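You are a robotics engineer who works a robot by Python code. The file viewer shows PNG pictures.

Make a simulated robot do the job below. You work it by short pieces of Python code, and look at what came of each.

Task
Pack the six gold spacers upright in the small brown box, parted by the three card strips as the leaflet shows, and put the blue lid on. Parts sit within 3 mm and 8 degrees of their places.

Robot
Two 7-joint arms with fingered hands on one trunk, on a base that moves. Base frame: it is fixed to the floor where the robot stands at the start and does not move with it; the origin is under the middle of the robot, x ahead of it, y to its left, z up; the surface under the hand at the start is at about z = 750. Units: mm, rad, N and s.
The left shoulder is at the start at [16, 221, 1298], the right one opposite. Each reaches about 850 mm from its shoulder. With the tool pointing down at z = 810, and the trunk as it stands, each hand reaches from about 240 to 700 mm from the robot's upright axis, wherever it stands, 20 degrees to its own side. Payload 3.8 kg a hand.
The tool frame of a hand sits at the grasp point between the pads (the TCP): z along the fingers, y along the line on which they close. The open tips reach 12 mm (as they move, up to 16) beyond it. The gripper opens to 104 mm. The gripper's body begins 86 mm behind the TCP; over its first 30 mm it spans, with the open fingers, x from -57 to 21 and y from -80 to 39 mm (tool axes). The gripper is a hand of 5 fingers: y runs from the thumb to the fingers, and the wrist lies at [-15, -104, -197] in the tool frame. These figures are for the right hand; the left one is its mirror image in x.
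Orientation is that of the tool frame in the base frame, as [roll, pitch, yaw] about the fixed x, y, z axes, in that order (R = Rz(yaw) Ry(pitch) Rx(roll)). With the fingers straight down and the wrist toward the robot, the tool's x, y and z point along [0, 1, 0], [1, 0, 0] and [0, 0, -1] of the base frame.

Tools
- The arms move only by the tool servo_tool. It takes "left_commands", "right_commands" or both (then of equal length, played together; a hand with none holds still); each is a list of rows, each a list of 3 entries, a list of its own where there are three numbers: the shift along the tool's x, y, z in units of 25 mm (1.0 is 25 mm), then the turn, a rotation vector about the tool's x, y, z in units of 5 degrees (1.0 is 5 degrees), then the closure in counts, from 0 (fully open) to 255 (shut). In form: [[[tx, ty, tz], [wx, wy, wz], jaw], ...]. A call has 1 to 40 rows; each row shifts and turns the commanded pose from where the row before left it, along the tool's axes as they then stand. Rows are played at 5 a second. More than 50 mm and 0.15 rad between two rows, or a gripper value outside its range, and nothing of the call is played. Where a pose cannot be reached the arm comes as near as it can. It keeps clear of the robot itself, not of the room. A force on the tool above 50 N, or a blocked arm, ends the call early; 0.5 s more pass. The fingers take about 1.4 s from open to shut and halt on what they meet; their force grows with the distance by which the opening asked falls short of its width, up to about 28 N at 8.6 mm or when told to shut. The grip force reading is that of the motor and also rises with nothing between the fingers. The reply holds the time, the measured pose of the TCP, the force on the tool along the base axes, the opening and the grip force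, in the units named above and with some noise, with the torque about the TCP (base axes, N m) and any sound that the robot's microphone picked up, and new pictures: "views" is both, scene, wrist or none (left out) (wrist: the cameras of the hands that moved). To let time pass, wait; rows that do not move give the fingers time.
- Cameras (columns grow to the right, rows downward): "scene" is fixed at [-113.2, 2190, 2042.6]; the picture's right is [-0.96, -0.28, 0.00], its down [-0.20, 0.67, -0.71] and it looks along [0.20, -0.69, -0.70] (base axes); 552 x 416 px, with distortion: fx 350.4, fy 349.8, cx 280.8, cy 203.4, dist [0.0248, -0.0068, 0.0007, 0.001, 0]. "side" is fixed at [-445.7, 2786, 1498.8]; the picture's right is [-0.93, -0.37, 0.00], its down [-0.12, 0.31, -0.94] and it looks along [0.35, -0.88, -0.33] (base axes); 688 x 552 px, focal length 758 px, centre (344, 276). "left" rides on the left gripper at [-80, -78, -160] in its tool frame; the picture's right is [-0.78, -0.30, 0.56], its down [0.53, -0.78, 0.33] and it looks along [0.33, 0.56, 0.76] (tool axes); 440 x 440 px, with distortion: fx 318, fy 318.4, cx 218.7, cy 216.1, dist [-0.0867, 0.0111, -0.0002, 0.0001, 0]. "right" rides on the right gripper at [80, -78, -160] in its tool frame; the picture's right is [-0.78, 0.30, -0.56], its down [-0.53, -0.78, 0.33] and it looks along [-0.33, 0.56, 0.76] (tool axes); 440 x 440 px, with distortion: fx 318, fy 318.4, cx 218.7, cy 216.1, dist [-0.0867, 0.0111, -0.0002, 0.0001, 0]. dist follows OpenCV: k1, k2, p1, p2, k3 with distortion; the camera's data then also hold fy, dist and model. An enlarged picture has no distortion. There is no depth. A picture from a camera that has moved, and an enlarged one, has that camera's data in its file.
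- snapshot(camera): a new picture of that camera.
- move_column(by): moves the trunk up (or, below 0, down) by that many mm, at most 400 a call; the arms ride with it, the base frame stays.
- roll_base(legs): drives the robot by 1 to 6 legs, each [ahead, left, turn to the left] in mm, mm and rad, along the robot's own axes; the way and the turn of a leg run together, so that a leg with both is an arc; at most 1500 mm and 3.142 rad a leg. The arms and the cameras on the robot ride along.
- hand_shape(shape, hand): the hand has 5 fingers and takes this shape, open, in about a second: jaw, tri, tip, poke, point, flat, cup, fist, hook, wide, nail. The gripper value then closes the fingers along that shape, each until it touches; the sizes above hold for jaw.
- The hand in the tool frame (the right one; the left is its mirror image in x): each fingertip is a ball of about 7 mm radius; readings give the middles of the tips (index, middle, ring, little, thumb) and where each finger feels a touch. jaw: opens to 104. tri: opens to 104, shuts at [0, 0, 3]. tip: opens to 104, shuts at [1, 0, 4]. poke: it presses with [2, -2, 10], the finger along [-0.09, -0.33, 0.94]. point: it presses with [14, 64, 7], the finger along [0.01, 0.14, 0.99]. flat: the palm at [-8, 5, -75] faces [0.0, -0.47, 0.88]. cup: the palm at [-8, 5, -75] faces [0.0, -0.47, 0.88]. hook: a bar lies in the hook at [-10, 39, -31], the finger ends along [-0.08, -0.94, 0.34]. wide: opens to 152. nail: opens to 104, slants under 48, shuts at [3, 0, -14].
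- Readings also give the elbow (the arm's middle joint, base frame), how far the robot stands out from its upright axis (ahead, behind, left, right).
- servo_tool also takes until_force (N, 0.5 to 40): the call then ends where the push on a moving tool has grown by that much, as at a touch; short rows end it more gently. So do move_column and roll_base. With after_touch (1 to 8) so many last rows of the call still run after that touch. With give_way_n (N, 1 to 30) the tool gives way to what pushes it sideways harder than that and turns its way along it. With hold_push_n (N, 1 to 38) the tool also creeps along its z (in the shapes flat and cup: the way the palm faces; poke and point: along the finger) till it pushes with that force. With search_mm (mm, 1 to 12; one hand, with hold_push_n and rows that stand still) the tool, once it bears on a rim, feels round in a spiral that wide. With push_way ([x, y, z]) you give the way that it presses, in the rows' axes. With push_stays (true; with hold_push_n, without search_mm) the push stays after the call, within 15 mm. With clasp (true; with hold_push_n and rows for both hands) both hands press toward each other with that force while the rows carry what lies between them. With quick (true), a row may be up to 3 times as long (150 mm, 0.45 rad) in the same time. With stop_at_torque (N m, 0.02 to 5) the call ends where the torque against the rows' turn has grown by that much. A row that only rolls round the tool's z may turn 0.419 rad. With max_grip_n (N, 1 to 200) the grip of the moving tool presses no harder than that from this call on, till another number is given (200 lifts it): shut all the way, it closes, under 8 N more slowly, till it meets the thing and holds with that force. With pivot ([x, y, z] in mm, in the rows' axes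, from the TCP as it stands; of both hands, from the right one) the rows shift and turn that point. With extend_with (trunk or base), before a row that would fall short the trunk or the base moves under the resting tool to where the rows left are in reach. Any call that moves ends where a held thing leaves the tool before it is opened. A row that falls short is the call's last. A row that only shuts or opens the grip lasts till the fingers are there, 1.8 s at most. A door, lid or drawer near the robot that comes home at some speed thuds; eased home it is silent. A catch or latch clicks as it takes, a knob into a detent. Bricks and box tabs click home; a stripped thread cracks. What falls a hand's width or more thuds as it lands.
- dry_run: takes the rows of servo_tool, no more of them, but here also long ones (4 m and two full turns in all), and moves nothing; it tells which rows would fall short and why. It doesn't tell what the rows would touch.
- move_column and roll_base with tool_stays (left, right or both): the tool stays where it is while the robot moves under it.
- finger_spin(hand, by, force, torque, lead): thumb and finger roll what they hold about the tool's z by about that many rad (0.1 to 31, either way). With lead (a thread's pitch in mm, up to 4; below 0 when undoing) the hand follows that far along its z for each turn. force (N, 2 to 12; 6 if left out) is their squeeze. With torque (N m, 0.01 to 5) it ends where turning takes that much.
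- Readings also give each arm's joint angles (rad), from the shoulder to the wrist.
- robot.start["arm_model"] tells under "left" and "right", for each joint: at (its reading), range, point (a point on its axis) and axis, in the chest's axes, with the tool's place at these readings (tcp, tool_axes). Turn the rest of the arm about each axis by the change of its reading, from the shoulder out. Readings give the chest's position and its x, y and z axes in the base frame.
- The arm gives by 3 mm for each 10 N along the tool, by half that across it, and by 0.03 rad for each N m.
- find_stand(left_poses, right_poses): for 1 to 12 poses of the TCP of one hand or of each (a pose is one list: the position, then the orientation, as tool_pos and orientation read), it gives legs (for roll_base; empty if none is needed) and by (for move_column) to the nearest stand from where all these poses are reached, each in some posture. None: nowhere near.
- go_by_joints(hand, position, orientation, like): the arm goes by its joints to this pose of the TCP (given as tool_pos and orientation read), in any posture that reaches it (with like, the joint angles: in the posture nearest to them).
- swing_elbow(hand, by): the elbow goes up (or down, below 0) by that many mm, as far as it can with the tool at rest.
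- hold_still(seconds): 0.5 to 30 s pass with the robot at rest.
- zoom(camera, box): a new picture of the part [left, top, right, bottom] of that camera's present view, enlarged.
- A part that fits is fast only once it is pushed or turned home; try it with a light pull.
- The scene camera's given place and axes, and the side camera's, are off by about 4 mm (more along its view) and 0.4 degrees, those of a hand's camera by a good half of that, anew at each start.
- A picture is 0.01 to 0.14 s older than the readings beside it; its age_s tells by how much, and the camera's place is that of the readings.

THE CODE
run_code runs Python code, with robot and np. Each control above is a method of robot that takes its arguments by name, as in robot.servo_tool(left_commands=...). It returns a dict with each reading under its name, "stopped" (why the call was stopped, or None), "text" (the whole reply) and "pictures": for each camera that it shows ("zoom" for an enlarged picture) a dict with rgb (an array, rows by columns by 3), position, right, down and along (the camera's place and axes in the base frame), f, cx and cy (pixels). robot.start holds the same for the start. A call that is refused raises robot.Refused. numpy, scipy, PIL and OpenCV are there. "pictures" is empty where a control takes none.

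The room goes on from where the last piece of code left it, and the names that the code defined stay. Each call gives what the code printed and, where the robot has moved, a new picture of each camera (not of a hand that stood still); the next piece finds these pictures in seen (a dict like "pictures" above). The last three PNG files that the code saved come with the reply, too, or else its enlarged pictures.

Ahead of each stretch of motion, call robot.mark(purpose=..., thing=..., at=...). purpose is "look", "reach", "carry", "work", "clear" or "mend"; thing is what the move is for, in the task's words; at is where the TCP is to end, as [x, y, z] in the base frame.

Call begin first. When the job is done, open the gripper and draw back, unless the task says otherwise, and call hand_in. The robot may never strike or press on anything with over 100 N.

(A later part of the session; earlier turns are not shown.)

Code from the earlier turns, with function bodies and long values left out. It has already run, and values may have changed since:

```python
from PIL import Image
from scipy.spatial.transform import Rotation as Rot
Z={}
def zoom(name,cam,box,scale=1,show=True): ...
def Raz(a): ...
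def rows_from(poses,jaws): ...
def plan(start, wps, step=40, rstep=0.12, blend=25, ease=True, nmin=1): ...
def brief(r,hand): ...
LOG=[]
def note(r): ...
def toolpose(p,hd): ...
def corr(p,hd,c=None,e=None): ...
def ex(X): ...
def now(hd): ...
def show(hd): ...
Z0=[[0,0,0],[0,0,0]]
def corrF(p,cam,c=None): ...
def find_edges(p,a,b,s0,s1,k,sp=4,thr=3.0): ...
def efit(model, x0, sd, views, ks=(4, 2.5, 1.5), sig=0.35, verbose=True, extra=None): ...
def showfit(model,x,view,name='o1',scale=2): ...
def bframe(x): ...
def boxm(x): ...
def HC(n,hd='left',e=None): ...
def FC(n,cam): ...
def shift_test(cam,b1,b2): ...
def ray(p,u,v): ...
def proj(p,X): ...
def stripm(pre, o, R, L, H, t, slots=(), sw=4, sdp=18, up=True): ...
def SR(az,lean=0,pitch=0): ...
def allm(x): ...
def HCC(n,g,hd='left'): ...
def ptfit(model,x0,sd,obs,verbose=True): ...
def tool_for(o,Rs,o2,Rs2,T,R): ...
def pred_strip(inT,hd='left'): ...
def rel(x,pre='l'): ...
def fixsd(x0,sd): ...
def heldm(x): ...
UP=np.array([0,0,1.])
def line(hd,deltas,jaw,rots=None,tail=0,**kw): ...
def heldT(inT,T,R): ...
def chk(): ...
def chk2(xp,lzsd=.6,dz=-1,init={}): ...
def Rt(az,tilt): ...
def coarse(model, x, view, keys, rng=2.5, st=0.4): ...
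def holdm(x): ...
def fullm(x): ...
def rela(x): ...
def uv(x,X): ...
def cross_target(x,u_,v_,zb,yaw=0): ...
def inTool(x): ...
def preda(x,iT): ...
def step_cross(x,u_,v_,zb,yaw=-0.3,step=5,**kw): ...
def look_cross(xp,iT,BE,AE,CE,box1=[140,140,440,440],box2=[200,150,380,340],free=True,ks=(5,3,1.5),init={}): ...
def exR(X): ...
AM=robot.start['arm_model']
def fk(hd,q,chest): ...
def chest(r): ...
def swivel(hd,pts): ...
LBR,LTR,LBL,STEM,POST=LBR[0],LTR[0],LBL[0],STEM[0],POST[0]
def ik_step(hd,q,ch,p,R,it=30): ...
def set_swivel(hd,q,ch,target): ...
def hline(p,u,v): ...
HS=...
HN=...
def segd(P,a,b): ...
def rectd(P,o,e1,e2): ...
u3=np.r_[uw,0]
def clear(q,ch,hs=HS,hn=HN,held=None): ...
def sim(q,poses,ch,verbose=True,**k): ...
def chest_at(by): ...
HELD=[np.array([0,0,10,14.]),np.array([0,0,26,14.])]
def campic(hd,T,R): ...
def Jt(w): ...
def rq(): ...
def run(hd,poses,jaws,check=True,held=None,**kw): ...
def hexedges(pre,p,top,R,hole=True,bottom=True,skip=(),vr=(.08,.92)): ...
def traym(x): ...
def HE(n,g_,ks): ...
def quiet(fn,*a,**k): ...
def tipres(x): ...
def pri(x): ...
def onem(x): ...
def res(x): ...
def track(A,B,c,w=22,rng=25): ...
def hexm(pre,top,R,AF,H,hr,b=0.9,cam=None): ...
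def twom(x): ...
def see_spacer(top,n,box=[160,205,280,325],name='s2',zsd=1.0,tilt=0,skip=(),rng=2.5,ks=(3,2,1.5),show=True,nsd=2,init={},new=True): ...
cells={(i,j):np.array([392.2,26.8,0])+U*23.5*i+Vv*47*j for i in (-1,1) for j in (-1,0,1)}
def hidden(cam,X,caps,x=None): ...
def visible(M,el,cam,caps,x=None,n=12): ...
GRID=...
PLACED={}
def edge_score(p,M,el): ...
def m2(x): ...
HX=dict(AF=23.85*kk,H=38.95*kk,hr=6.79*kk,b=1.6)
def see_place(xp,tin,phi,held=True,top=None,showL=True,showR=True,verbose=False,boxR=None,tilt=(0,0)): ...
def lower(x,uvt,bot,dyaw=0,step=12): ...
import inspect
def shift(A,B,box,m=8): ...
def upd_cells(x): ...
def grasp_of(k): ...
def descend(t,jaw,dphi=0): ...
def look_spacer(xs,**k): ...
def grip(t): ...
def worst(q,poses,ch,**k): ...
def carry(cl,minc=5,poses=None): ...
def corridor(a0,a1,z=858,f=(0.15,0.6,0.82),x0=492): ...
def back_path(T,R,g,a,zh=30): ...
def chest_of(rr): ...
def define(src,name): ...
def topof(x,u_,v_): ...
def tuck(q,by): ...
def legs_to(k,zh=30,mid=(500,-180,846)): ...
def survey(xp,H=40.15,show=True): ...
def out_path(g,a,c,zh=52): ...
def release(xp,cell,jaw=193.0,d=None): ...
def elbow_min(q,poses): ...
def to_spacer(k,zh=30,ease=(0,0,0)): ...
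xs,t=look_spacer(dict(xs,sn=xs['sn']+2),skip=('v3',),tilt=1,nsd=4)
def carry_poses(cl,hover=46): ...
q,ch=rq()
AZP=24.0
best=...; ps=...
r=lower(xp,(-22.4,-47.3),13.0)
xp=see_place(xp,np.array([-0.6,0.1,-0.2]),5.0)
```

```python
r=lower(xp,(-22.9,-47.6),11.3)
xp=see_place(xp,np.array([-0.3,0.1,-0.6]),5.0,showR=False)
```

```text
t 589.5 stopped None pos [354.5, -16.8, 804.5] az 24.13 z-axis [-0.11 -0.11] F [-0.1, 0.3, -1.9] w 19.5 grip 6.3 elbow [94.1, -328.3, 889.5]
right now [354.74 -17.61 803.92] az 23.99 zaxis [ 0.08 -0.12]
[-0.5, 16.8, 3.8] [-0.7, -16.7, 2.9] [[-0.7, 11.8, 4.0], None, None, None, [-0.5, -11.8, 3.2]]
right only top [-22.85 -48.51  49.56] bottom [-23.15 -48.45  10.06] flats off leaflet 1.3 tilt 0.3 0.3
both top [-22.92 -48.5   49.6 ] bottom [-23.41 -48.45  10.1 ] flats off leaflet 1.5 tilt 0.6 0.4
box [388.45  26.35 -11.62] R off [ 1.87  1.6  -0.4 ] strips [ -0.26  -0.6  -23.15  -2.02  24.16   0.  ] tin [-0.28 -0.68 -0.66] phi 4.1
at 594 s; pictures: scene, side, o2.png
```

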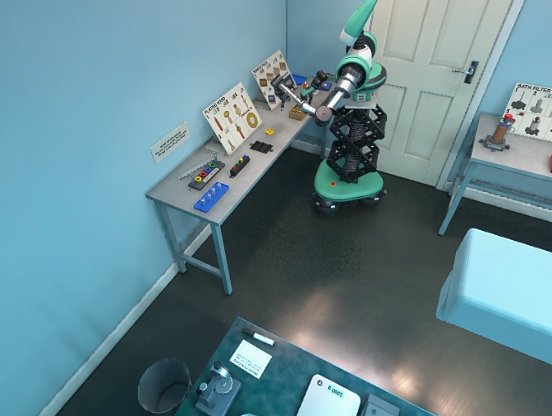

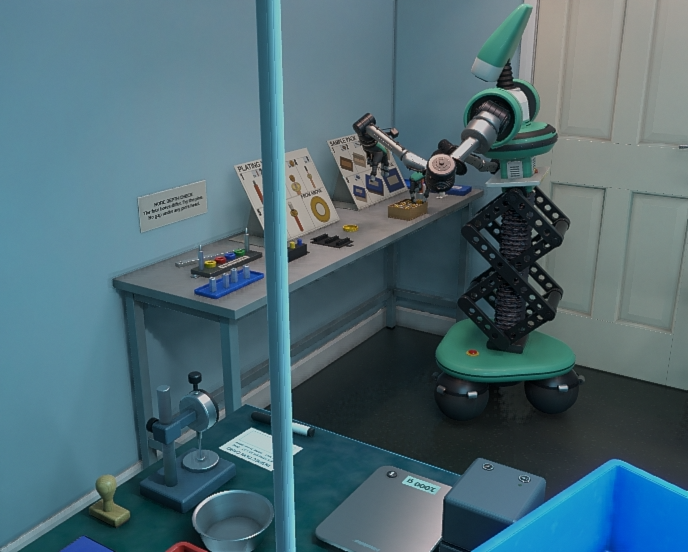

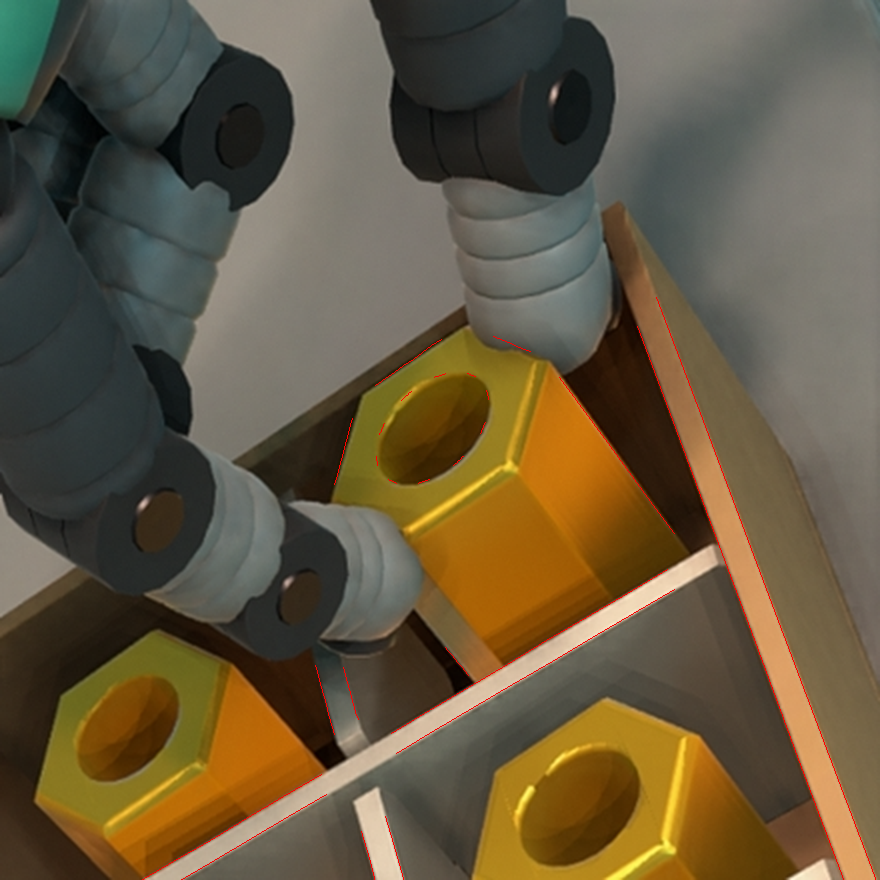

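```python
xp=release(xp,(-1,-1))
```

```text
t 597.5 stopped None pos [354.8, -17.1, 804.9] az 24.13 z-axis [-0.01 -0.07] F [1.0, 0.6, 0.6] w 25.3 grip 0.1 elbow [94.1, -328.3, 889.5]
[-0.2, 19.4, 4.1] [0.6, -20.5, 2.7] [None, None, None, None, [3.3, -24.4, 8.6]]
right only top [-23.23 -48.27  39.5 ] bottom [-23.23 -48.27   0.  ] flats off leaflet 5.8 tilt 0.0 0.0
both top [-23.69 -48.21  40.27] bottom [-23.69 -48.21   0.77] flats off leaflet 5.5 tilt 0.0 0.0
box [388.18  26.41 -11.72] R off [2.88 0.34 0.12] strips [ -0.27  -0.61 -23.17  -2.03  24.12  -0.  ] tin [ 2.36 -1.92  9.6 ] phi 0.2
{(1, 1): (22.7, 46.2, 3.1), (-1, 1): (-24.1, 47.2, 5.3), (1, 0): (21.9, 0.3, 5.8), (-1, 0): (-22.7, 1.4, 4.1), (1, -1): (23.6, -45.8, 4.1), (-1, -1): (-23.7, -48.2, 5.5)}
at 601 s; pictures: scene, right, side, o1.png, o2.png
```

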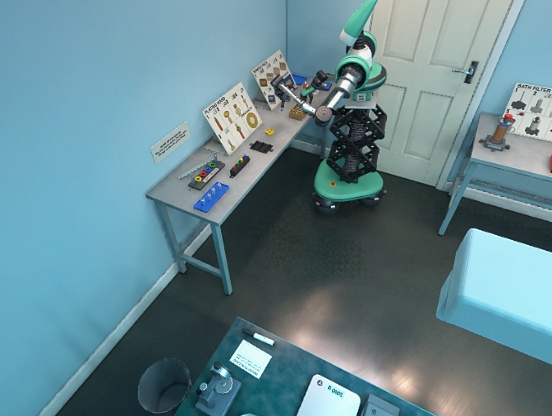

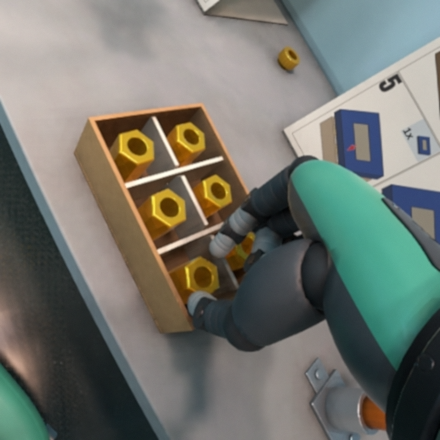

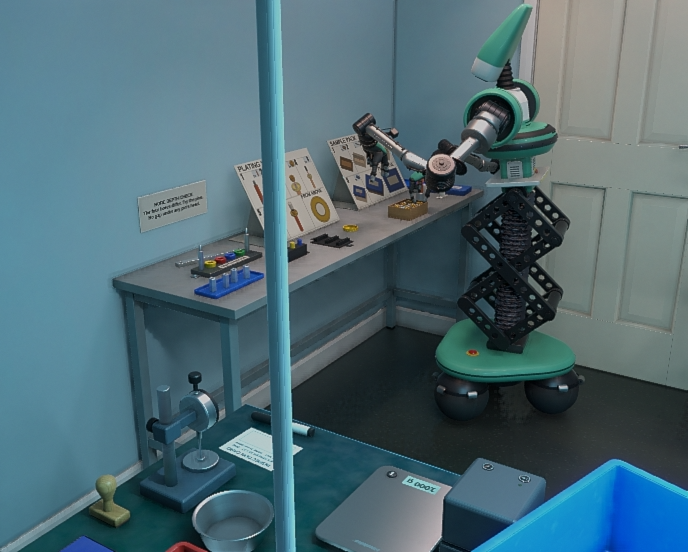

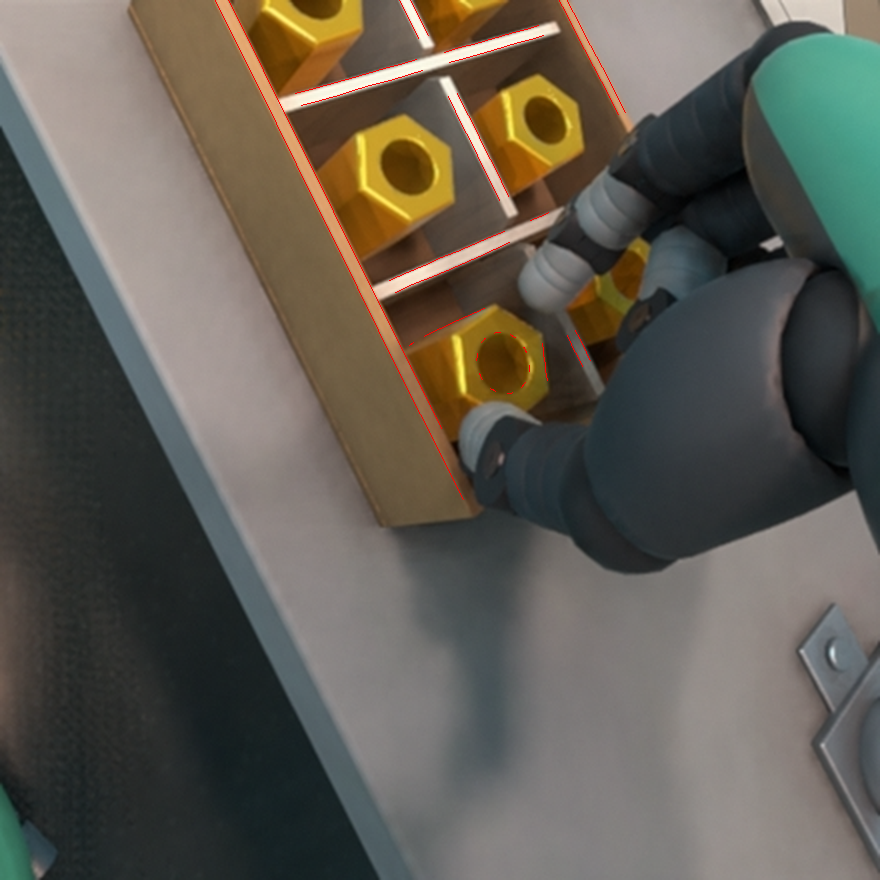

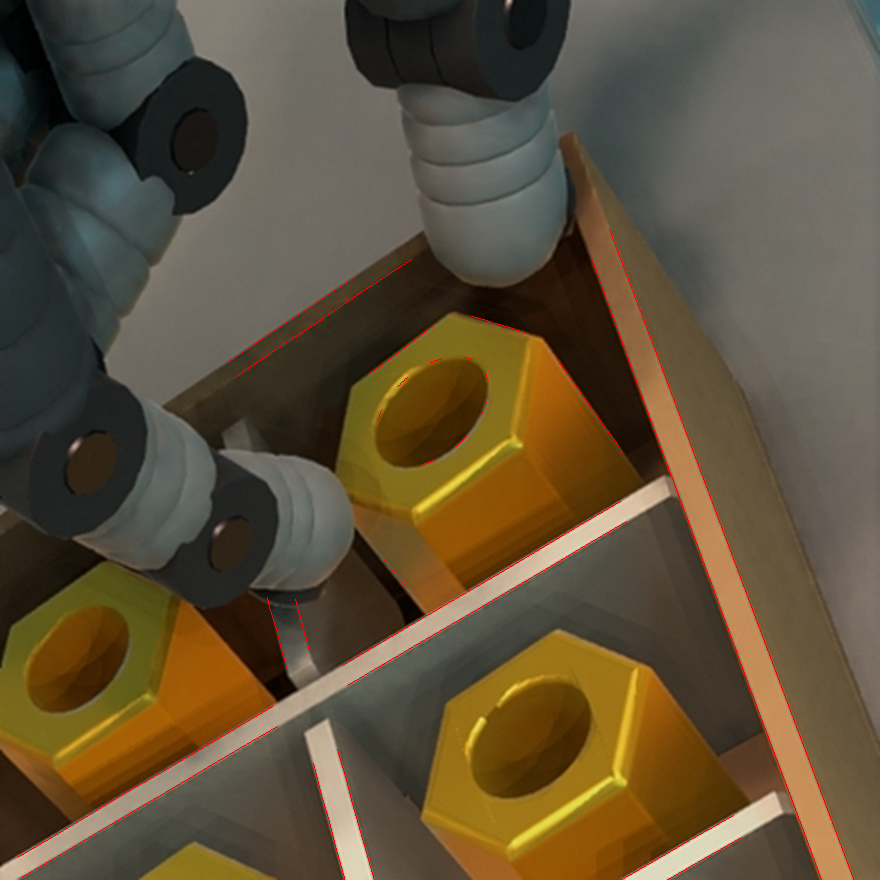

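```python
xp={k:v for k,v in xp.items() if k!='_v'};upd_cells(xp)
for n_,h_ in zip(HN,HS): print(n_,h_)
seenc={}
for rr in LOG:
    if 'chest position' in rr: seenc[round(rr['chest position'][2]/5)*5]=(rr['chest position'],rr['chest axes'][0],[l for l in rr['text'].split('\n') if l.startswith('trunk')])
for k_,v_ in seenc.items(): print(k_,v_)
print(robot.start.get('chest position'),robot.start.get('chest axes'))
print(STEM,POST,[k for k in Z])
```

```text
itip [ 0. 22.  3.  7.]
iDIP [  2.  33. -10.   9.]
iPIP [  6.  39. -36.   9.]
iMCP [  8.  30. -80.  12.]
mPIP [-11.  32. -40.   9.]
rPIP [-28.  30. -42.   9.]
lPIP [-47.  28. -48.  10.]
lMCP [-45.  25. -90.  13.]
ttip [  0. -22.   3.   7.]
tIP [  0. -32. -18.  10.]
tMCP [  0. -48. -55.  14.]
tbase [  0. -55. -90.  20.]
palm [ -15.  -15. -110.   43.]
flange [ -15.  -70. -153.   42.]
wrist [ -15. -104. -197.   53.]
cam [  85.  -86. -172.   24.]
brk [  40.  -85. -170.   15.]
1300 ([-23.0, 0.2, 1298.2], [0.9998, 0.0, -0.0217], ['trunk travel left (down, up): [-369.0, 88.0]'])
1095 ([31.9, -1.1, 1093.2], [0.9767, 0.0, -0.2148], ['trunk travel left (down, up): [-169.0, 288.0]'])
1165 ([6.7, 0.3, 1166.7], [0.9921, 0.0, -0.1255], ['trunk travel left (down, up): [-239.0, 218.0]'])
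[-23.0, 0.1, 1297.7] [[0.9998, 0.0, -0.0218], [0.0, 1.0, 0.0001], [0.0218, -0.0001, 0.9998]]
[ 405.8  -203.18  889.33] [ 341.93 -316.84  821.67] ['boxL', 'boxS', 'boxC', 'stL', 'stS', 'stC', 'spR', 'lidR', 'rS', 'lf4', 'lf3', 's_sl', 'L1', 'stL1', 'stL2', 'stL2b', 'fL2', 'spR2', 'lidR2', 'g1', 'g1S', 'g2', 'g2S', 'h1', 'h1S', 'h1b', 'h1c', 'h1d', 'i1', 'i1b', 'i1S', 'i1C', 'j1', 'j1b', 'j1C', 'k1', 'k1C', 'k2', 'm1', 'm1S', 'm1C', 'm1b', 'm1c', 'n1', 'n1b', 'n1C', 'n1c', 'n1d', 'n1e', 'spR3', 'spL', 'spS', 'rm1', 'rm2', 'wR', 'wS', 'wL', 'cS', 'cC', 'bxL', 's1', 's1S', 's2', 's2S', 's2L', 's2Lold', 's2b', 's2Lb', 't1', 't1L', 'pR', 'pRs', 'pL', 'pLs', 'pS', 'a', 'b', 'b2', 'c', 'd', 'b3', 'b4', 'wall', 'g5']
at 601 s; pictures: none, as the robot has not moved
```

```python
def chest_at(h):
    hs=[-200,-130,0,88];x=np.interp(h,hs,[31.9,6.7,-23,-27]);z=np.interp(h,hs,[1093.2,1166.7,1298,1386]);p=np.interp(h,hs,[0.2165,0.1258,0.0218,0.0])
    return np.array([x,0.2,z]),Rot.from_rotvec([0,p,0]).as_matrix()
HW=[('itip',6,70,-2,8),('mtip',-11,70,-2,8),('rtip',-28,70,-4,8),('ltip',-43,66,-22,8),('iDIP',7,72,-20,9),('iPIP',8,62,-45,10),('lPIP',-47,55,-55,10),('iMCP',8,30,-80,12),('lMCP',-45,25,-90,13),
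    ('ttip',0,-70,-2,9),('tIP',0,-72,-25,11),('tMCP',0,-66,-58,14),('tbase',0,-55,-90,20),('palm',-15,-15,-110,43),('flange',-15,-70,-153,42),('wrist',-15,-104,-197,53),('cam',85,-86,-172,24),('brk',40,-85,-170,15)]
HWN=[h_[0] for h_ in HW];HWS=np.array([h_[1:] for h_ in HW],float)
lo,hi=np.array(AM['right']['range']).T
def postures(p,R,ch_,n=60,seed=0):
    rng=np.random.default_rng(seed);out=[]
    for _ in range(n):
        q0=lo+(hi-lo)*(0.15+0.7*rng.random(7));qq,e=ik_step('right',q0,ch_,p,R,it=60)
        if e<1e-3: out.append(qq)
    return out
G=np.array([337,-428,768.])
for h_ in (-130,0,88):
    ch_=chest_at(h_);print('trunk',h_)
    S_=postures(G,Raz(-95),ch_)
    rows_=[]
    for qq in S_:
        pts=fk('right',qq,ch_)[2];cl=clear(qq,ch_,hs=HWS,hn=HWN)
        rows_.append((round(swivel('right',pts)[0]),qq.round(2),round(float(np.minimum(qq-lo,hi-qq).min()),2),pts[3].round(),cl['side'],cl['post'],cl['stem']))
    for r_ in sorted(rows_,key=lambda z:z[0]):
        if abs(r_[1][2])<1.6 and -10<r_[0]<80: print('  ',*r_)
Image.fromarray(Z['lidR2']['rgb']).resize((880,880),Image.LANCZOS).save('lid2.png')
```

```text
trunk -130
   2 [-0.02 -0.02  0.33  2.1  -0.61 -1.75  1.16] 0.26 [  32. -225.  869.] (56, 'rtip') (18, 'tIP') (99, 'wrist')
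   11 [-0.06  0.11  0.26  2.1  -0.5  -1.81  1.27] 0.19 [  21. -262.  872.] (56, 'rtip') (18, 'tIP') (99, 'wrist')
   23 [-0.1   0.3   0.18  2.1  -0.33 -1.89  1.44] 0.12 [  12. -313.  886.] (56, 'rtip') (18, 'tIP') (99, 'wrist')
   32 [-0.13  0.44  0.12  2.1  -0.2  -1.92  1.57] 0.09 [   9. -349.  901.] (56, 'rtip') (18, 'tIP') (99, 'wrist')
   47 [-0.15  0.68  0.02  2.1   0.04 -1.94  1.8 ] 0.07 [  14. -406.  936.] (27, 'elbow') (18, 'tIP') (99, 'wrist')
trunk 0
   -9 [-0.02 -0.14  0.42  1.63 -0.73 -1.35  1.32] 0.26 [  31. -192. 1006.] (56, 'rtip') (18, 'tIP') (99, 'wrist')
   1 [-0.07 -0.01  0.3   1.63 -0.62 -1.42  1.42] 0.39 [  19. -227. 1004.] (56, 'rtip') (18, 'tIP') (99, 'wrist')
   18 [-0.11  0.2   0.12  1.63 -0.43 -1.52  1.59] 0.49 [   7. -283. 1011.] (56, 'rtip') (18, 'tIP') (99, 'wrist')
   30 [-0.12  0.37 -0.02  1.63  2.86  1.57 -1.41] 0.0 [   7. -325. 1023.] (56, 'rtip') (18, 'tIP') (99, 'wrist')
   30 [-0.12  0.37 -0.02  1.63  2.86  1.57 -1.41] 0.0 [   7. -325. 1023.] (56, 'rtip') (18, 'tIP') (99, 'wrist')
   30 [-0.12  0.37 -0.02  1.63  2.86  1.57 -1.41] 0.0 [   7. -325. 1023.] (56, 'rtip') (18, 'tIP') (99, 'wrist')
   37 [-0.12  0.47 -0.11  1.63 -0.18 -1.59  1.82] 0.41 [  10. -349. 1034.] (56, 'rtip') (18, 'tIP') (99, 'wrist')
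   72 [ 0.1   0.9  -0.65  1.63  0.27 -1.57  2.23] 0.43 [  56. -438. 1105.] (11, 'elbow') (18, 'tIP') (99, 'wrist')
   73 [ 0.11  0.91 -0.66  1.63 -2.86  1.57 -0.9 ] 0.0 [  57. -440. 1106.] (10, 'elbow') (18, 'tIP') (99, 'wrist')
   75 [ 0.13  0.92 -0.7   1.63 -2.84  1.57 -0.88] 0.02 [  61. -442. 1110.] (8, 'elbow') (18, 'tIP') (99, 'wrist')
trunk 88
   9 [-0.02  0.1   0.19  1.25 -0.58 -1.24  1.66] 0.5 [  37. -254. 1096.] (56, 'rtip') (18, 'tIP') (99, 'wrist')
   34 [-0.02  0.36 -0.16  1.25  2.86  1.34 -1.25] 0.0 [  36. -320. 1111.] (56, 'rtip') (18, 'tIP') (99, 'wrist')
   34 [-0.02  0.36 -0.16  1.25  2.86  1.34 -1.25] 0.0 [  36. -320. 1111.] (56, 'rtip') (18, 'tIP') (99, 'wrist')
   34 [-0.02  0.36 -0.16  1.25  2.86  1.34 -1.25] 0.0 [  36. -320. 1111.] (56, 'rtip') (18, 'tIP') (99, 'wrist')
   34 [-0.02  0.36 -0.16  1.25  2.86  1.34 -1.25] 0.0 [  36. -320. 1111.] (56, 'rtip') (18, 'tIP') (99, 'wrist')
   43 [-0.    0.45 -0.28  1.25 -0.17 -1.36  1.98] 0.65 [  41. -341. 1120.] (56, 'rtip') (18, 'tIP') (99, 'wrist')
   49 [ 0.03  0.52 -0.39  1.25 -0.09 -1.37  2.04] 0.64 [  47. -357. 1129.] (56, 'rtip') (18, 'tIP') (99, 'wrist')
   65 [ 0.13  0.67 -0.67  1.25  0.11 -1.37  2.2 ] 0.64 [  67. -388. 1151.] (56, 'rtip') (18, 'tIP') (99, 'wrist')
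   79 [ 0.27  0.77 -0.94  1.25 -2.86  1.34 -0.82] 0.0 [  90. -407. 1173.] (50, 'elbow') (18, 'tIP') (99, 'wrist')
   79 [ 0.27  0.77 -0.94  1.25 -2.86  1.34 -0.82] 0.0 [  90. -407. 1173.] (50, 'elbow') (18, 'tIP') (99, 'wrist')
at 601 s; pictures: lid2.png
```

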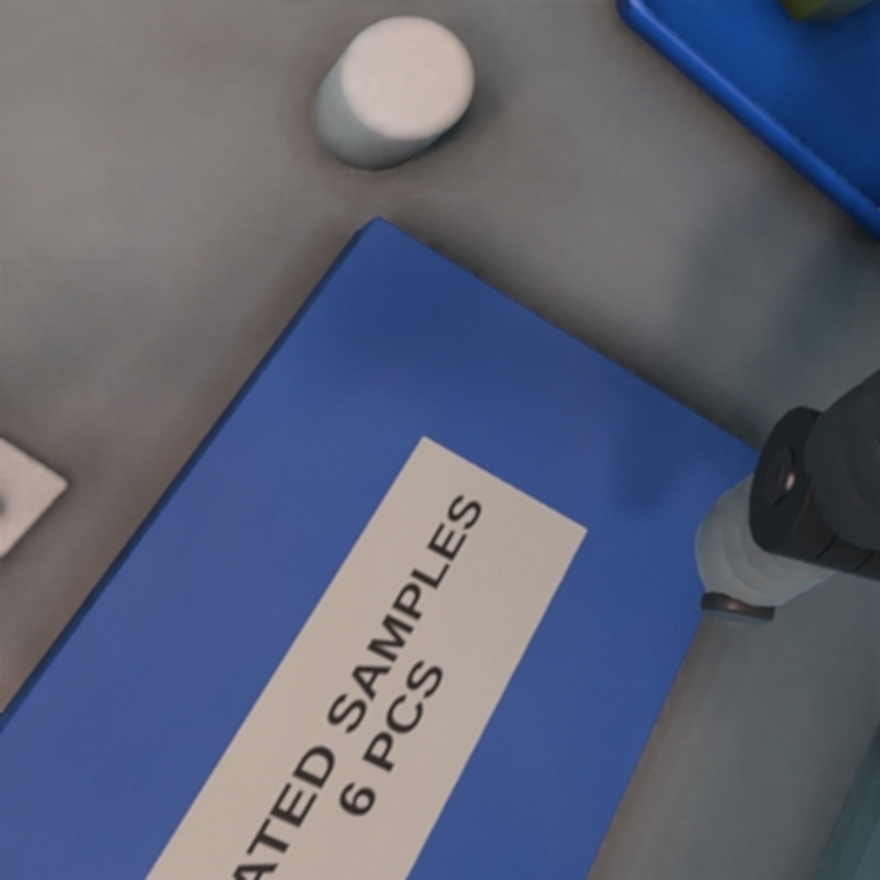

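```python
T,R=now('right')
robot.mark(purpose='clear',thing='gold spacer',at=(T+UP*144).round(1).tolist())
r=line('right',[UP*4+R.apply([0,1.2,0]),UP*10],193.0)
xp=survey(xp)
r=note(robot.move_column(by=130,tool_stays='left'));print(r['text'])
```

```text
t 605.3 stopped None pos [355.9, -17.6, 818.6] az 24.13 z-axis [-0.11 -0.11] F [-0.4, -0.5, -0.1] w 24.8 grip 0.0 elbow [96.5, -325.4, 890.2]
right now [356.22 -16.72 817.58] az 24.04 zaxis [-0.02 -0.15]
box [387.91  26.2  -11.94] strips [ -0.27  -0.62 -23.19  -2.04  24.13  -0.01]
(1, 1) u,v [22.7 46.1] err 1.2 flats off 3.1
(-1, 1) u,v [-24.1  47.2] err 0.6 flats off 5.3
(1, 0) u,v [21.9  0.2] err 1.6 flats off 5.8
(-1, 0) u,v [-22.7   1.3] err 1.6 flats off 4.2
(1, -1) u,v [ 23.6 -45.8] err 1.2 flats off 4.1
(-1, -1) u,v [-23.5 -48.5] err 1.5 flats off 6.7
t: 618.6
left_tool_pos: [427.0, 265.3, 944.6]
left_orientation: [-3.141, -0.005, -0.041]
left_ft_force: [0.0, 0.1, -0.2]
left_ft_torque: [0.0, -0.04, 0.02]
left_gripper_width: 95.3
left_grip_force: 0.0
left_shape: tri
left_fingertips: [[-8.5, 58.5, 3.2], [8.4, 59.2, 2.3], [25.0, -6.7, -54.9], [35.9, -7.9, -61.6], [-0.6, -60.6, 0.5]]
left_joint angles: [0.412, 0.813, -0.347, 1.585, 1.504, -1.553, -1.325]
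left_elbow: [117.2, 427.1, 1115.9]
right_tool_pos: [355.7, -17.6, 947.7]
right_orientation: [-3.139, 0.001, 1.992]
right_ft_force: [0.2, 0.9, 0.7]
right_ft_torque: [-0.01, 0.03, 0.01]
right_gripper_width: 23.9
right_grip_force: 0.1
right_shape: tip
right_fingertips: [[0.0, 19.6, 3.8], [-8.8, -3.0, -47.2], [-24.8, -7.1, -55.2], [-37.9, -7.9, -62.5], [0.6, -20.8, 3.9]]
right_joint angles: [0.115, 0.342, -0.703, 2.227, 0.087, -1.459, 0.408]
right_elbow: [67.4, -302.6, 1019.3]
trunk travel left (down, up): [-369.0, 88.0]
robot x, y, heading: [0.2, 0.1, 0.001]
stands out: [490.0, 330.0, 501.0, 370.0]
chest position: [-22.7, 0.6, 1299.2]
chest axes: [[0.9998, 0.0, -0.0217], [0.0, 1.0, -0.0001], [0.0217, 0.0001, 0.9998]]
at 619 s; pictures: scene, right, side, sv.png
```

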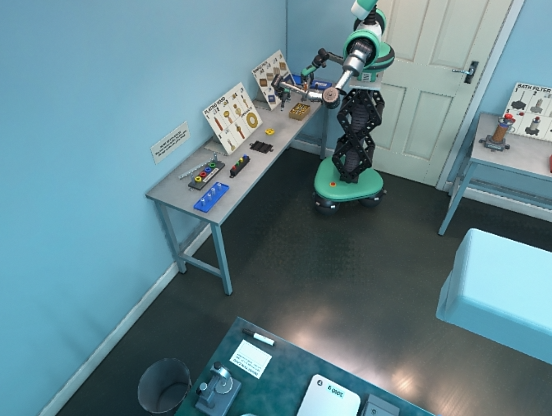

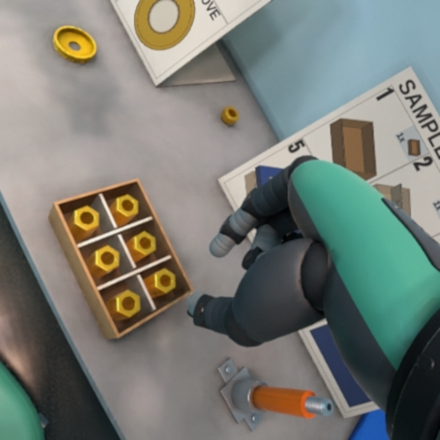

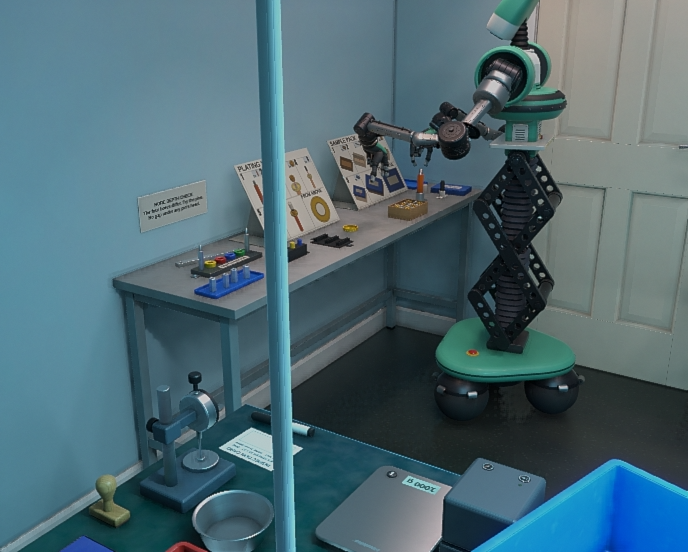

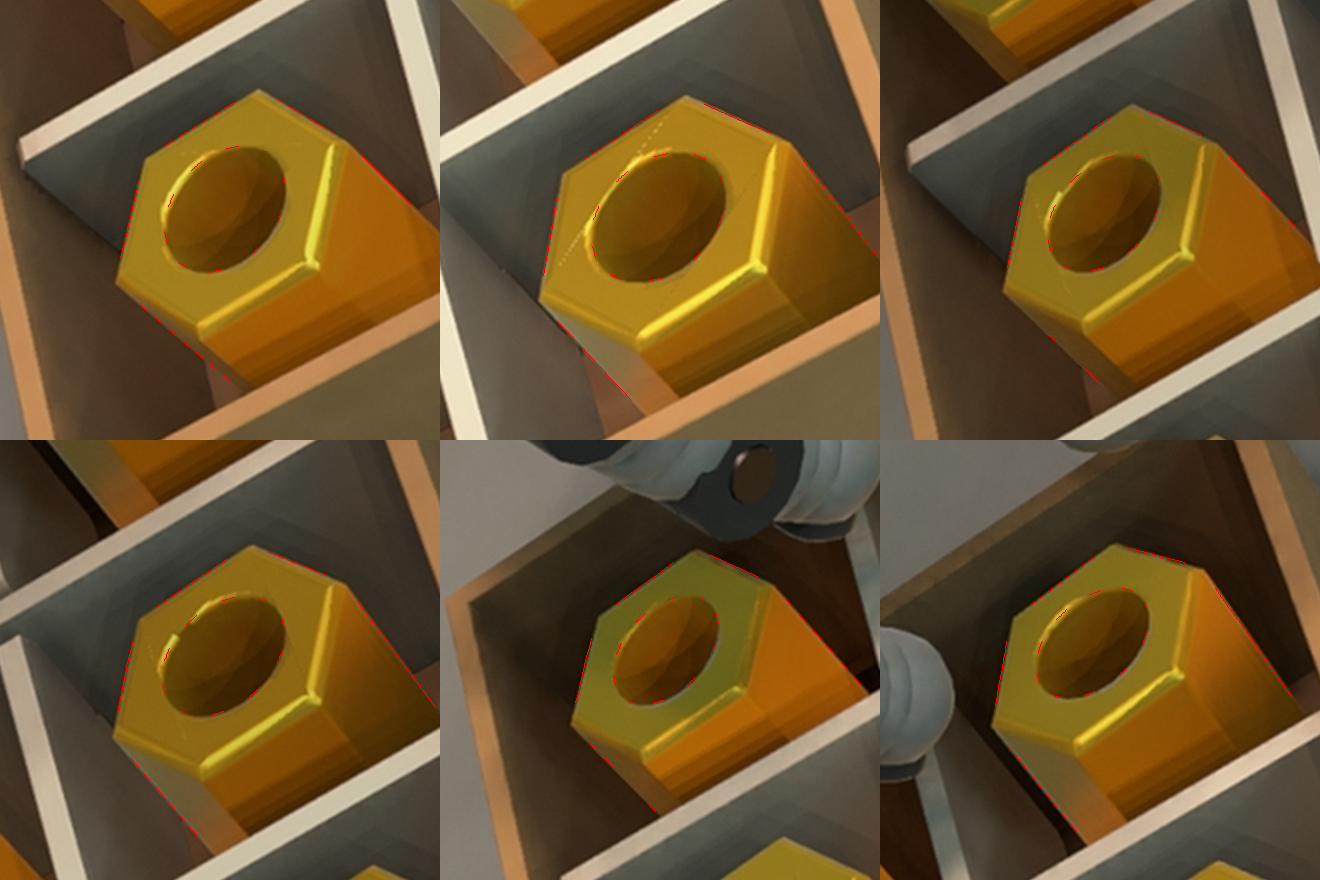

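```python
pr=corr(robot.snapshot(camera='right')['pictures']['right'],'right');camR_=pr['position']
zoom('tR','right',[35,170,205,340],2,show=False)
def camr(n):
    p=corr(Z[n],'right');return lambda x:dict(p,position=p['position']+np.array([x['ex'],x['ey'],x['ez']]))
x=dict(xp,ex=1.7,ey=1.6,ez=0)
tops={cl:topof(xp,*P[:2])+UP*0.65 for cl,P in PLACED.items()}
vR=('tR',camr('tR'),visible(fullm(x),GRID,camR_,[(t_-UP*9,t_-UP*30,15) for t_ in tops.values()]))
x=coarse(fullm,x,vR,[('bx','by')],rng=3.0)
x,txt=quiet(efit,fullm,x,dict(bx=2,by=2,ba=.6,ez=1.5,lu=.8,lda=.6,pv=.6,pda=.9,qv=.6,qda=.9),[vR],ks=(3,2,1.5));print(txt)
showfit(fullm,x,vR,'o1')
hx=lambda y:hexm('s',np.array([y['sx'],y['sy'],y['sz']]),SR(y['sn']),cam=camR_,**HX);ims=[]
for cl,P in PLACED.items():
    top=topof(x,*P[:2])+UP*0.65;q_=proj(camr('tR')(x)|{k_:pr[k_] for k_ in ('f','cx','cy','rgb')},[top,top-UP*10]).mean(0)
    zoom('tRs','right',[int(q_[0]-37),int(q_[1]-37),int(q_[0]+37),int(q_[1]+37)],2,show=False)
    y=dict(x,sx=top[0],sy=top[1],sz=top[2],sn=x['ba']+30+P[2])
    v=('tRs',camr('tRs'),visible({**fullm(y),**hx(y)},hexedges('s',pr,top,SR(y['sn'])),camR_,[],y))
    y=coarse(hx,y,v,[('sx','sy')],rng=1.2,st=.3)
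    y,txt=quiet(efit,hx,y,dict(sx=1.5,sy=1.5,sn=4),[v],ks=(4,2.5,1.5))
    w=uv(y,np.array([y['sx'],y['sy'],y['sz']]));print(cl,w[:2].round(1),'err %.1f'%np.hypot(w[0]-23.5*cl[0],w[1]-47*cl[1]),'off %.1f'%((y['sn']-y['ba'])%60-30),'| left cam',P)
    showfit(hx,y,v,'tmp');ims.append(Image.open('tmp.png').crop((220,220,660,660)))
W_=Image.new('RGB',(1320,880))
for i,im in enumerate(ims): W_.paste(im,(440*(i%3),440*(i//3)))
import os;os.remove('tmp.png');W_.save('sv.png')
```

```text
bx 389.16(0.07)  by 26.22(0.04)  ba -11.85(0.05)  lu -0.23(0.05)  lda -0.61(0.07)  pv -23.21(0.06)  pda -2.20(0.12)  qv 24.12(0.06)  qda -0.08(0.12)  ez -0.74(0.14)
tR/oR n53 0.04~0.08  tR/iR n50 0.34~0.10  tR/oN n89 0.28~0.05  tR/iN n85 0.09~0.09  tR/oL n52 -0.08~0.11  tR/iL n49 -0.22~0.10  tR/oF n73 -0.32~0.05  tR/iF n70 -0.23~0.03  tR/ltF n17 -0.18~0.03  tR/ltF n16 -0.20~0.03  tR/ltF n16 -0.25~0.02  tR/ltN n18 0.18~0.02  tR/ltN n16 0.21~0.02  tR/ltN n16 0.23~0.02  tR/ptF n21 -0.27~0.02  tR/ptF n17 -0.31~0.01  tR/ptN n21 0.28~0.02  tR/ptN n17 0.29~0.04  tR/qtF n21 -0.27~0.01  tR/qtF n17 -0.30~0.01  tR/qtN n21 0.27~0.04  tR/qtN n17 0.34~0.02

(1, 1) [22.8 45.9] err 1.3 off 1.9 | left cam (22.7, 46.1, 3.1)
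(-1, 1) [-24.2  47.2] err 0.7 off 4.5 | left cam (-24.1, 47.2, 5.3)
(1, 0) [22.   0.2] err 1.5 off 4.9 | left cam (21.9, 0.2, 5.8)
(-1, 0) [-22.7   1.4] err 1.7 off 2.9 | left cam (-22.7, 1.3, 4.2)
(1, -1) [ 23.7 -46. ] err 1.1 off 3.1 | left cam (23.6, -45.8, 4.1)
(-1, -1) [-23.6 -48.3] err 1.3 off 5.9 | left cam (-23.5, -48.5, 6.7)
at 631 s; pictures: o1.png, sv.png
```

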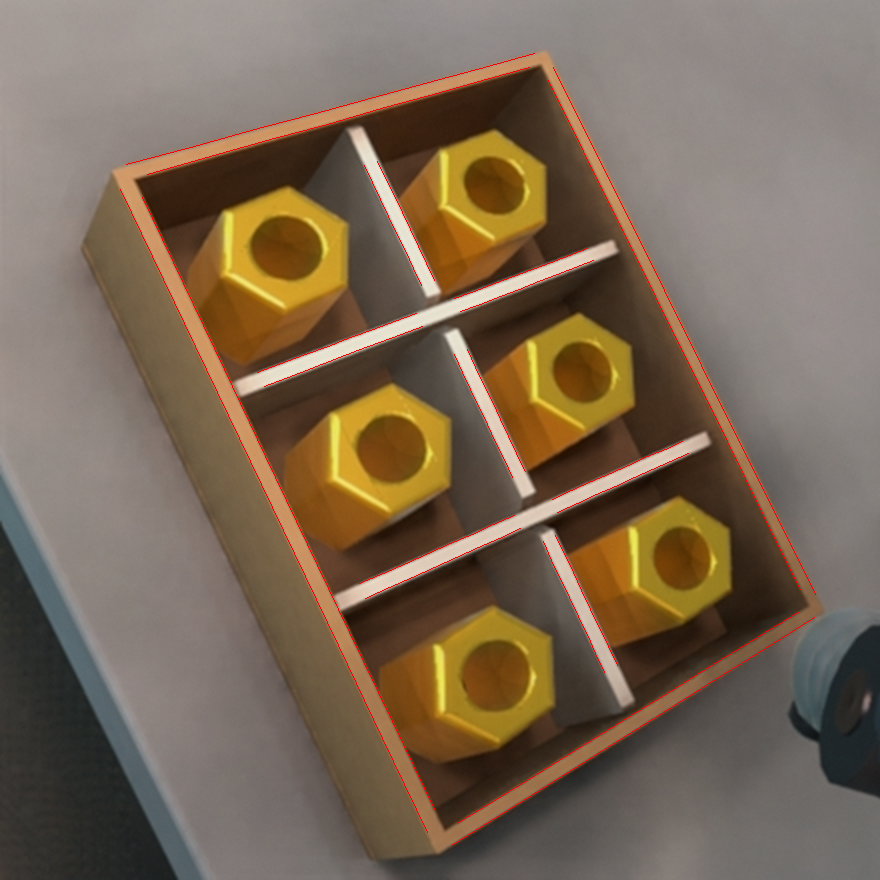

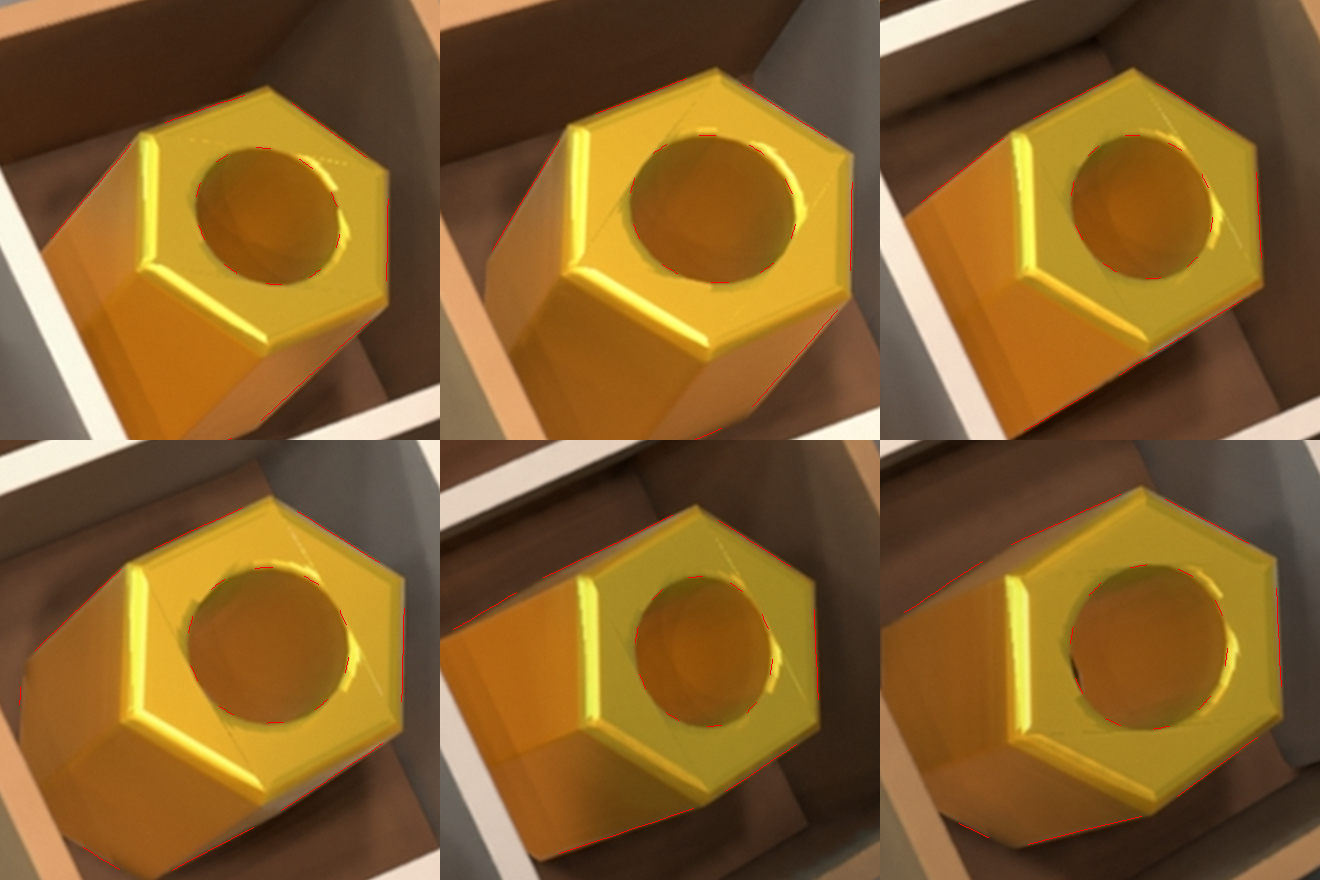

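```python
print('stem top px',proj(pr,[STEM]))
zoom('st','right',[280,370,350,440]);print(proj(corr(Z['st'],'right'),[STEM,STEM-UP*20]))
q,ch=rq();T,R=now('right')
G=np.array([338,-428,768.]);AL=-95.0
def to_lid(zh=850):
    T,R=now('right')
    wp=[(np.array([352,-200,940.]),Raz(-40)),(np.array([342,-350,912.]),Raz(-82)),(np.r_[G[:2],zh+28],Raz(AL)),(np.r_[G[:2],zh],Raz(AL))]
    return plan((T,R),wp,step=40,rstep=0.13,blend=60)
poses=to_lid();qq=q.copy()
for i,(p,R_) in enumerate(poses+[(G,Raz(AL))]):
    qq,e=ik_step('right',qq,ch,p,R_);pts=fk('right',qq,ch)[2];cl=clear(qq,ch,hs=HWS,hn=HWN);M=R_.as_matrix()
    print(i,np.round(p),'az %.0f'%np.degrees(np.arctan2(M[1,1],M[0,1])),qq.round(2),'elbow',pts[3].round(),'sw %.0f'%swivel('right',pts)[0],cl['side'],cl['stem'],cl['post'],cl['leaf'][0])
print(robot.dry_run(right_commands=rows_from(poses,[0]*(len(poses)-1)))['text'])
```

```text
stem top px [[325.78 406.14]]
[[280.27 225.15]
 [185.03 209.06]]
0 [356. -17. 949.] az 24 [ 0.11  0.34 -0.7   2.23  0.09 -1.46  0.41] elbow [  65. -301. 1021.] sw 21 (143, 'elbow') (177, 'ltip') (267, 'fore') 218
1 [356. -24. 948.] az 21 [ 0.09  0.35 -0.69  2.24  0.06 -1.47  0.44] elbow [  60. -303. 1020.] sw 21 (140, 'elbow') (168, 'ltip') (269, 'fore') 216
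2 [355. -39. 948.] az 16 [ 0.06  0.36 -0.67  2.27  0.01 -1.49  0.5 ] elbow [  51. -305. 1020.] sw 20 (136, 'elbow') (148, 'ltip') (272, 'fore') 213
3 [355. -61. 947.] az 9 [ 0.02  0.36 -0.64  2.29 -0.06 -1.52  0.58] elbow [  39. -308. 1019.] sw 19 (131, 'elbow') (122, 'ltip') (267, 'ttip') 210
4 [354. -82. 946.] az 1 [-0.02  0.36 -0.6   2.31 -0.13 -1.55  0.66] elbow [  29. -309. 1019.] sw 18 (127, 'elbow') (99, 'rtip') (242, 'ltip') 207
5 [ 354. -103.  945.] az -6 [-0.06  0.36 -0.57  2.33 -0.18 -1.58  0.74] elbow [  20. -309. 1019.] sw 17 (125, 'elbow') (75, 'rtip') (218, 'ltip') 206
6 [ 354. -124.  944.] az -13 [-0.09  0.35 -0.53  2.34 -0.24 -1.62  0.81] elbow [  12. -308. 1018.] sw 17 (124, 'elbow') (56, 'rtip') (195, 'rtip') 203
7 [ 353. -145.  943.] az -21 [-0.11  0.34 -0.49  2.34 -0.28 -1.65  0.88] elbow [   5. -305. 1018.] sw 16 (124, 'elbow') (47, 'rtip') (173, 'rtip') 199
8 [ 353. -167.  942.] az -28 [-0.13  0.33 -0.45  2.34 -0.33 -1.69  0.94] elbow [   1. -302. 1017.] sw 15 (126, 'elbow') (44, 'mtip') (153, 'rtip') 197
9 [ 352. -189.  940.] az -36 [-0.15  0.31 -0.4   2.33 -0.36 -1.73  1.  ] elbow [  -3. -299. 1017.] sw 15 (128, 'elbow') (46, 'itip') (136, 'rtip') 196
10 [ 351. -212.  937.] az -43 [-0.16  0.3  -0.35  2.32 -0.39 -1.76  1.06] elbow [  -6. -296. 1016.] sw 14 (129, 'elbow') (59, 'itip') (121, 'rtip') 195
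11 [ 349. -238.  933.] az -51 [-0.17  0.28 -0.29  2.3  -0.41 -1.79  1.12] elbow [ -10. -294. 1016.] sw 14 (130, 'elbow') (81, 'itip') (109, 'rtip') 194
12 [ 348. -265.  928.] az -58 [-0.18  0.27 -0.22  2.27 -0.42 -1.81  1.17] elbow [ -11. -292. 1015.] sw 15 (131, 'elbow') (86, 'ttip') (104, 'mtip') 194
13 [ 346. -291.  923.] az -66 [-0.18  0.25 -0.16  2.24 -0.43 -1.83  1.22] elbow [ -11. -289. 1015.] sw 15 (134, 'elbow') (81, 'ttip') (103, 'mtip') 195
14 [ 344. -318.  918.] az -73 [-0.17  0.24 -0.09  2.2  -0.44 -1.85  1.27] elbow [  -7. -286. 1014.] sw 15 (136, 'elbow') (81, 'ttip') (108, 'ttip') 198
15 [ 342. -347.  911.] az -80 [-0.15  0.22 -0.01  2.14 -0.44 -1.86  1.32] elbow [  -3. -285. 1013.] sw 15 (132, 'ltip') (89, 'ttip') (88, 'ttip') 205
16 [ 340. -383.  897.] az -88 [-0.14  0.22  0.07  2.06 -0.43 -1.84  1.36] elbow [   2. -286. 1013.] sw 16 (98, 'rtip') (109, 'ttip') (67, 'ttip') 216
17 [ 339. -415.  881.] az -93 [-0.12  0.22  0.14  1.97 -0.42 -1.8   1.4 ] elbow [   7. -289. 1014.] sw 17 (68, 'rtip') (132, 'tIP') (56, 'ttip') 205
18 [ 338. -428.  862.] az -95 [-0.11  0.22  0.16  1.9  -0.41 -1.75  1.44] elbow [   8. -289. 1013.] sw 17 (56, 'rtip') (141, 'tIP') (46, 'ttip') 191
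19 [ 338. -428.  850.] az -95 [-0.12  0.22  0.16  1.87 -0.42 -1.72  1.46] elbow [   7. -288. 1013.] sw 17 (56, 'rtip') (141, 'tIP') (37, 'ttip') 185
20 [ 338. -428.  768.] az -95 [-0.11  0.19  0.13  1.63 -0.44 -1.51  1.58] elbow [   9. -279. 1011.] sw 17 (56, 'rtip') (99, 'wrist') (19, 'tIP') 144
every row is in reach
right fingertips at the last pose, as now bent (base frame): [[336.0, -448.0, 846.0], [328.0, -424.0, 897.0], [313.0, -419.0, 906.0], [301.0, -417.0, 912.0], [339.0, -407.0, 846.0]]
at 635 s; pictures: scene, side, st.png
```

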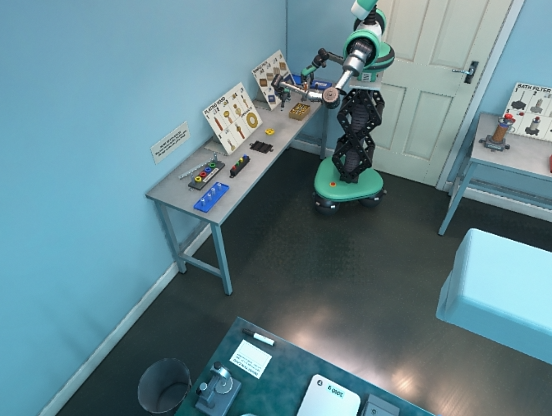

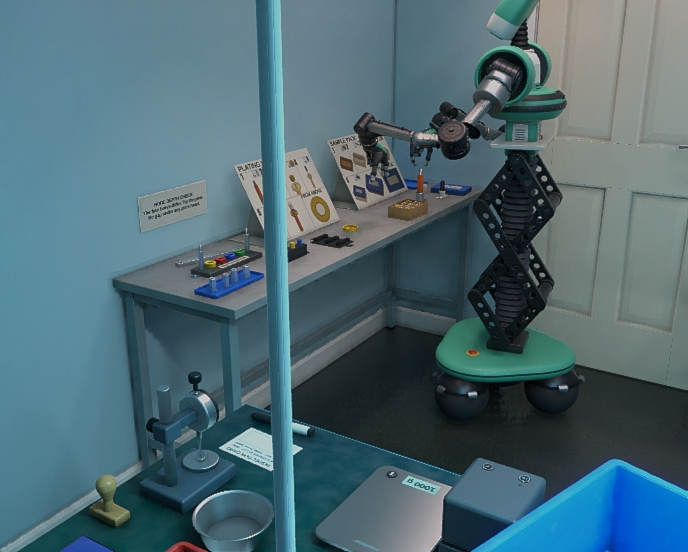

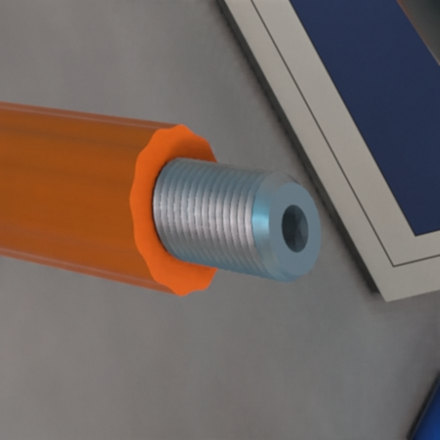

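```python
STEM=STEM+UP*3
robot.mark(purpose='reach',thing='blue lid',at=G.round(1).tolist())
r=note(robot.hand_shape(shape='wide',hand='right'));brief(r,'right');print(r['right_fingertips'])
HS,HN=HWS,HWN
src=inspect.getsource(clear);define(src,'clear')
poses=to_lid();n=len(poses)-1
JW=lambda w:float(np.clip(255*(1-w/152),0,255))
r=run('right',poses,list(np.linspace(8,JW(126),6))+[JW(126)]*(n-6),max_grip_n=14)
print(r['right_fingertips'],r['right_joint angles'])
zoom('l1','right',[0,60,380,440],2);
```

```text
t 637.2 stopped None pos [356.5, -18.2, 948.6] az 24.13 z-axis [ 0.04 -0.17] F [-1.3, -0.5, 0.3] w 149.6 grip 0.1 elbow [64.3, -303.9, 1016.9]
[[4.9, 81.1, -13.2], [-11.9, 75.8, -9.7], [-27.6, 77.7, -14.2], [-47.2, 68.7, -27.7], [-1.4, -82.2, -12.7]]
side 56 rtip back 265 cam leaf 185 cam stem 41 mtip post 37 ttip table 239 fore lid 230 fore | jmarg 0.15 6 e 0.000 sw 17
t 642.7 stopped None pos [337.6, -430.2, 851.5] az -95.10 z-axis [0.12 0.02] F [-0.7, -0.5, -0.5] w 125.1 grip 0.0 elbow [3.7, -285.3, 1009.3]
right now [ 336.45 -430.39  850.83] az -95.06 zaxis [ 0.06 -0.02]
[6.1, 68.8, -4.1] [-0.1, -71.0, -4.4] None
[[6.1, 68.8, -4.1], [-10.7, 69.9, -3.5], [-27.2, 71.0, -6.9], [-43.0, 67.8, -26.4], [-0.1, -71.0, -4.4]] [-0.115, 0.209, 0.169, 1.878, -0.422, -1.723, 1.445]
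at 644 s; pictures: scene, right, side, l1.png
```

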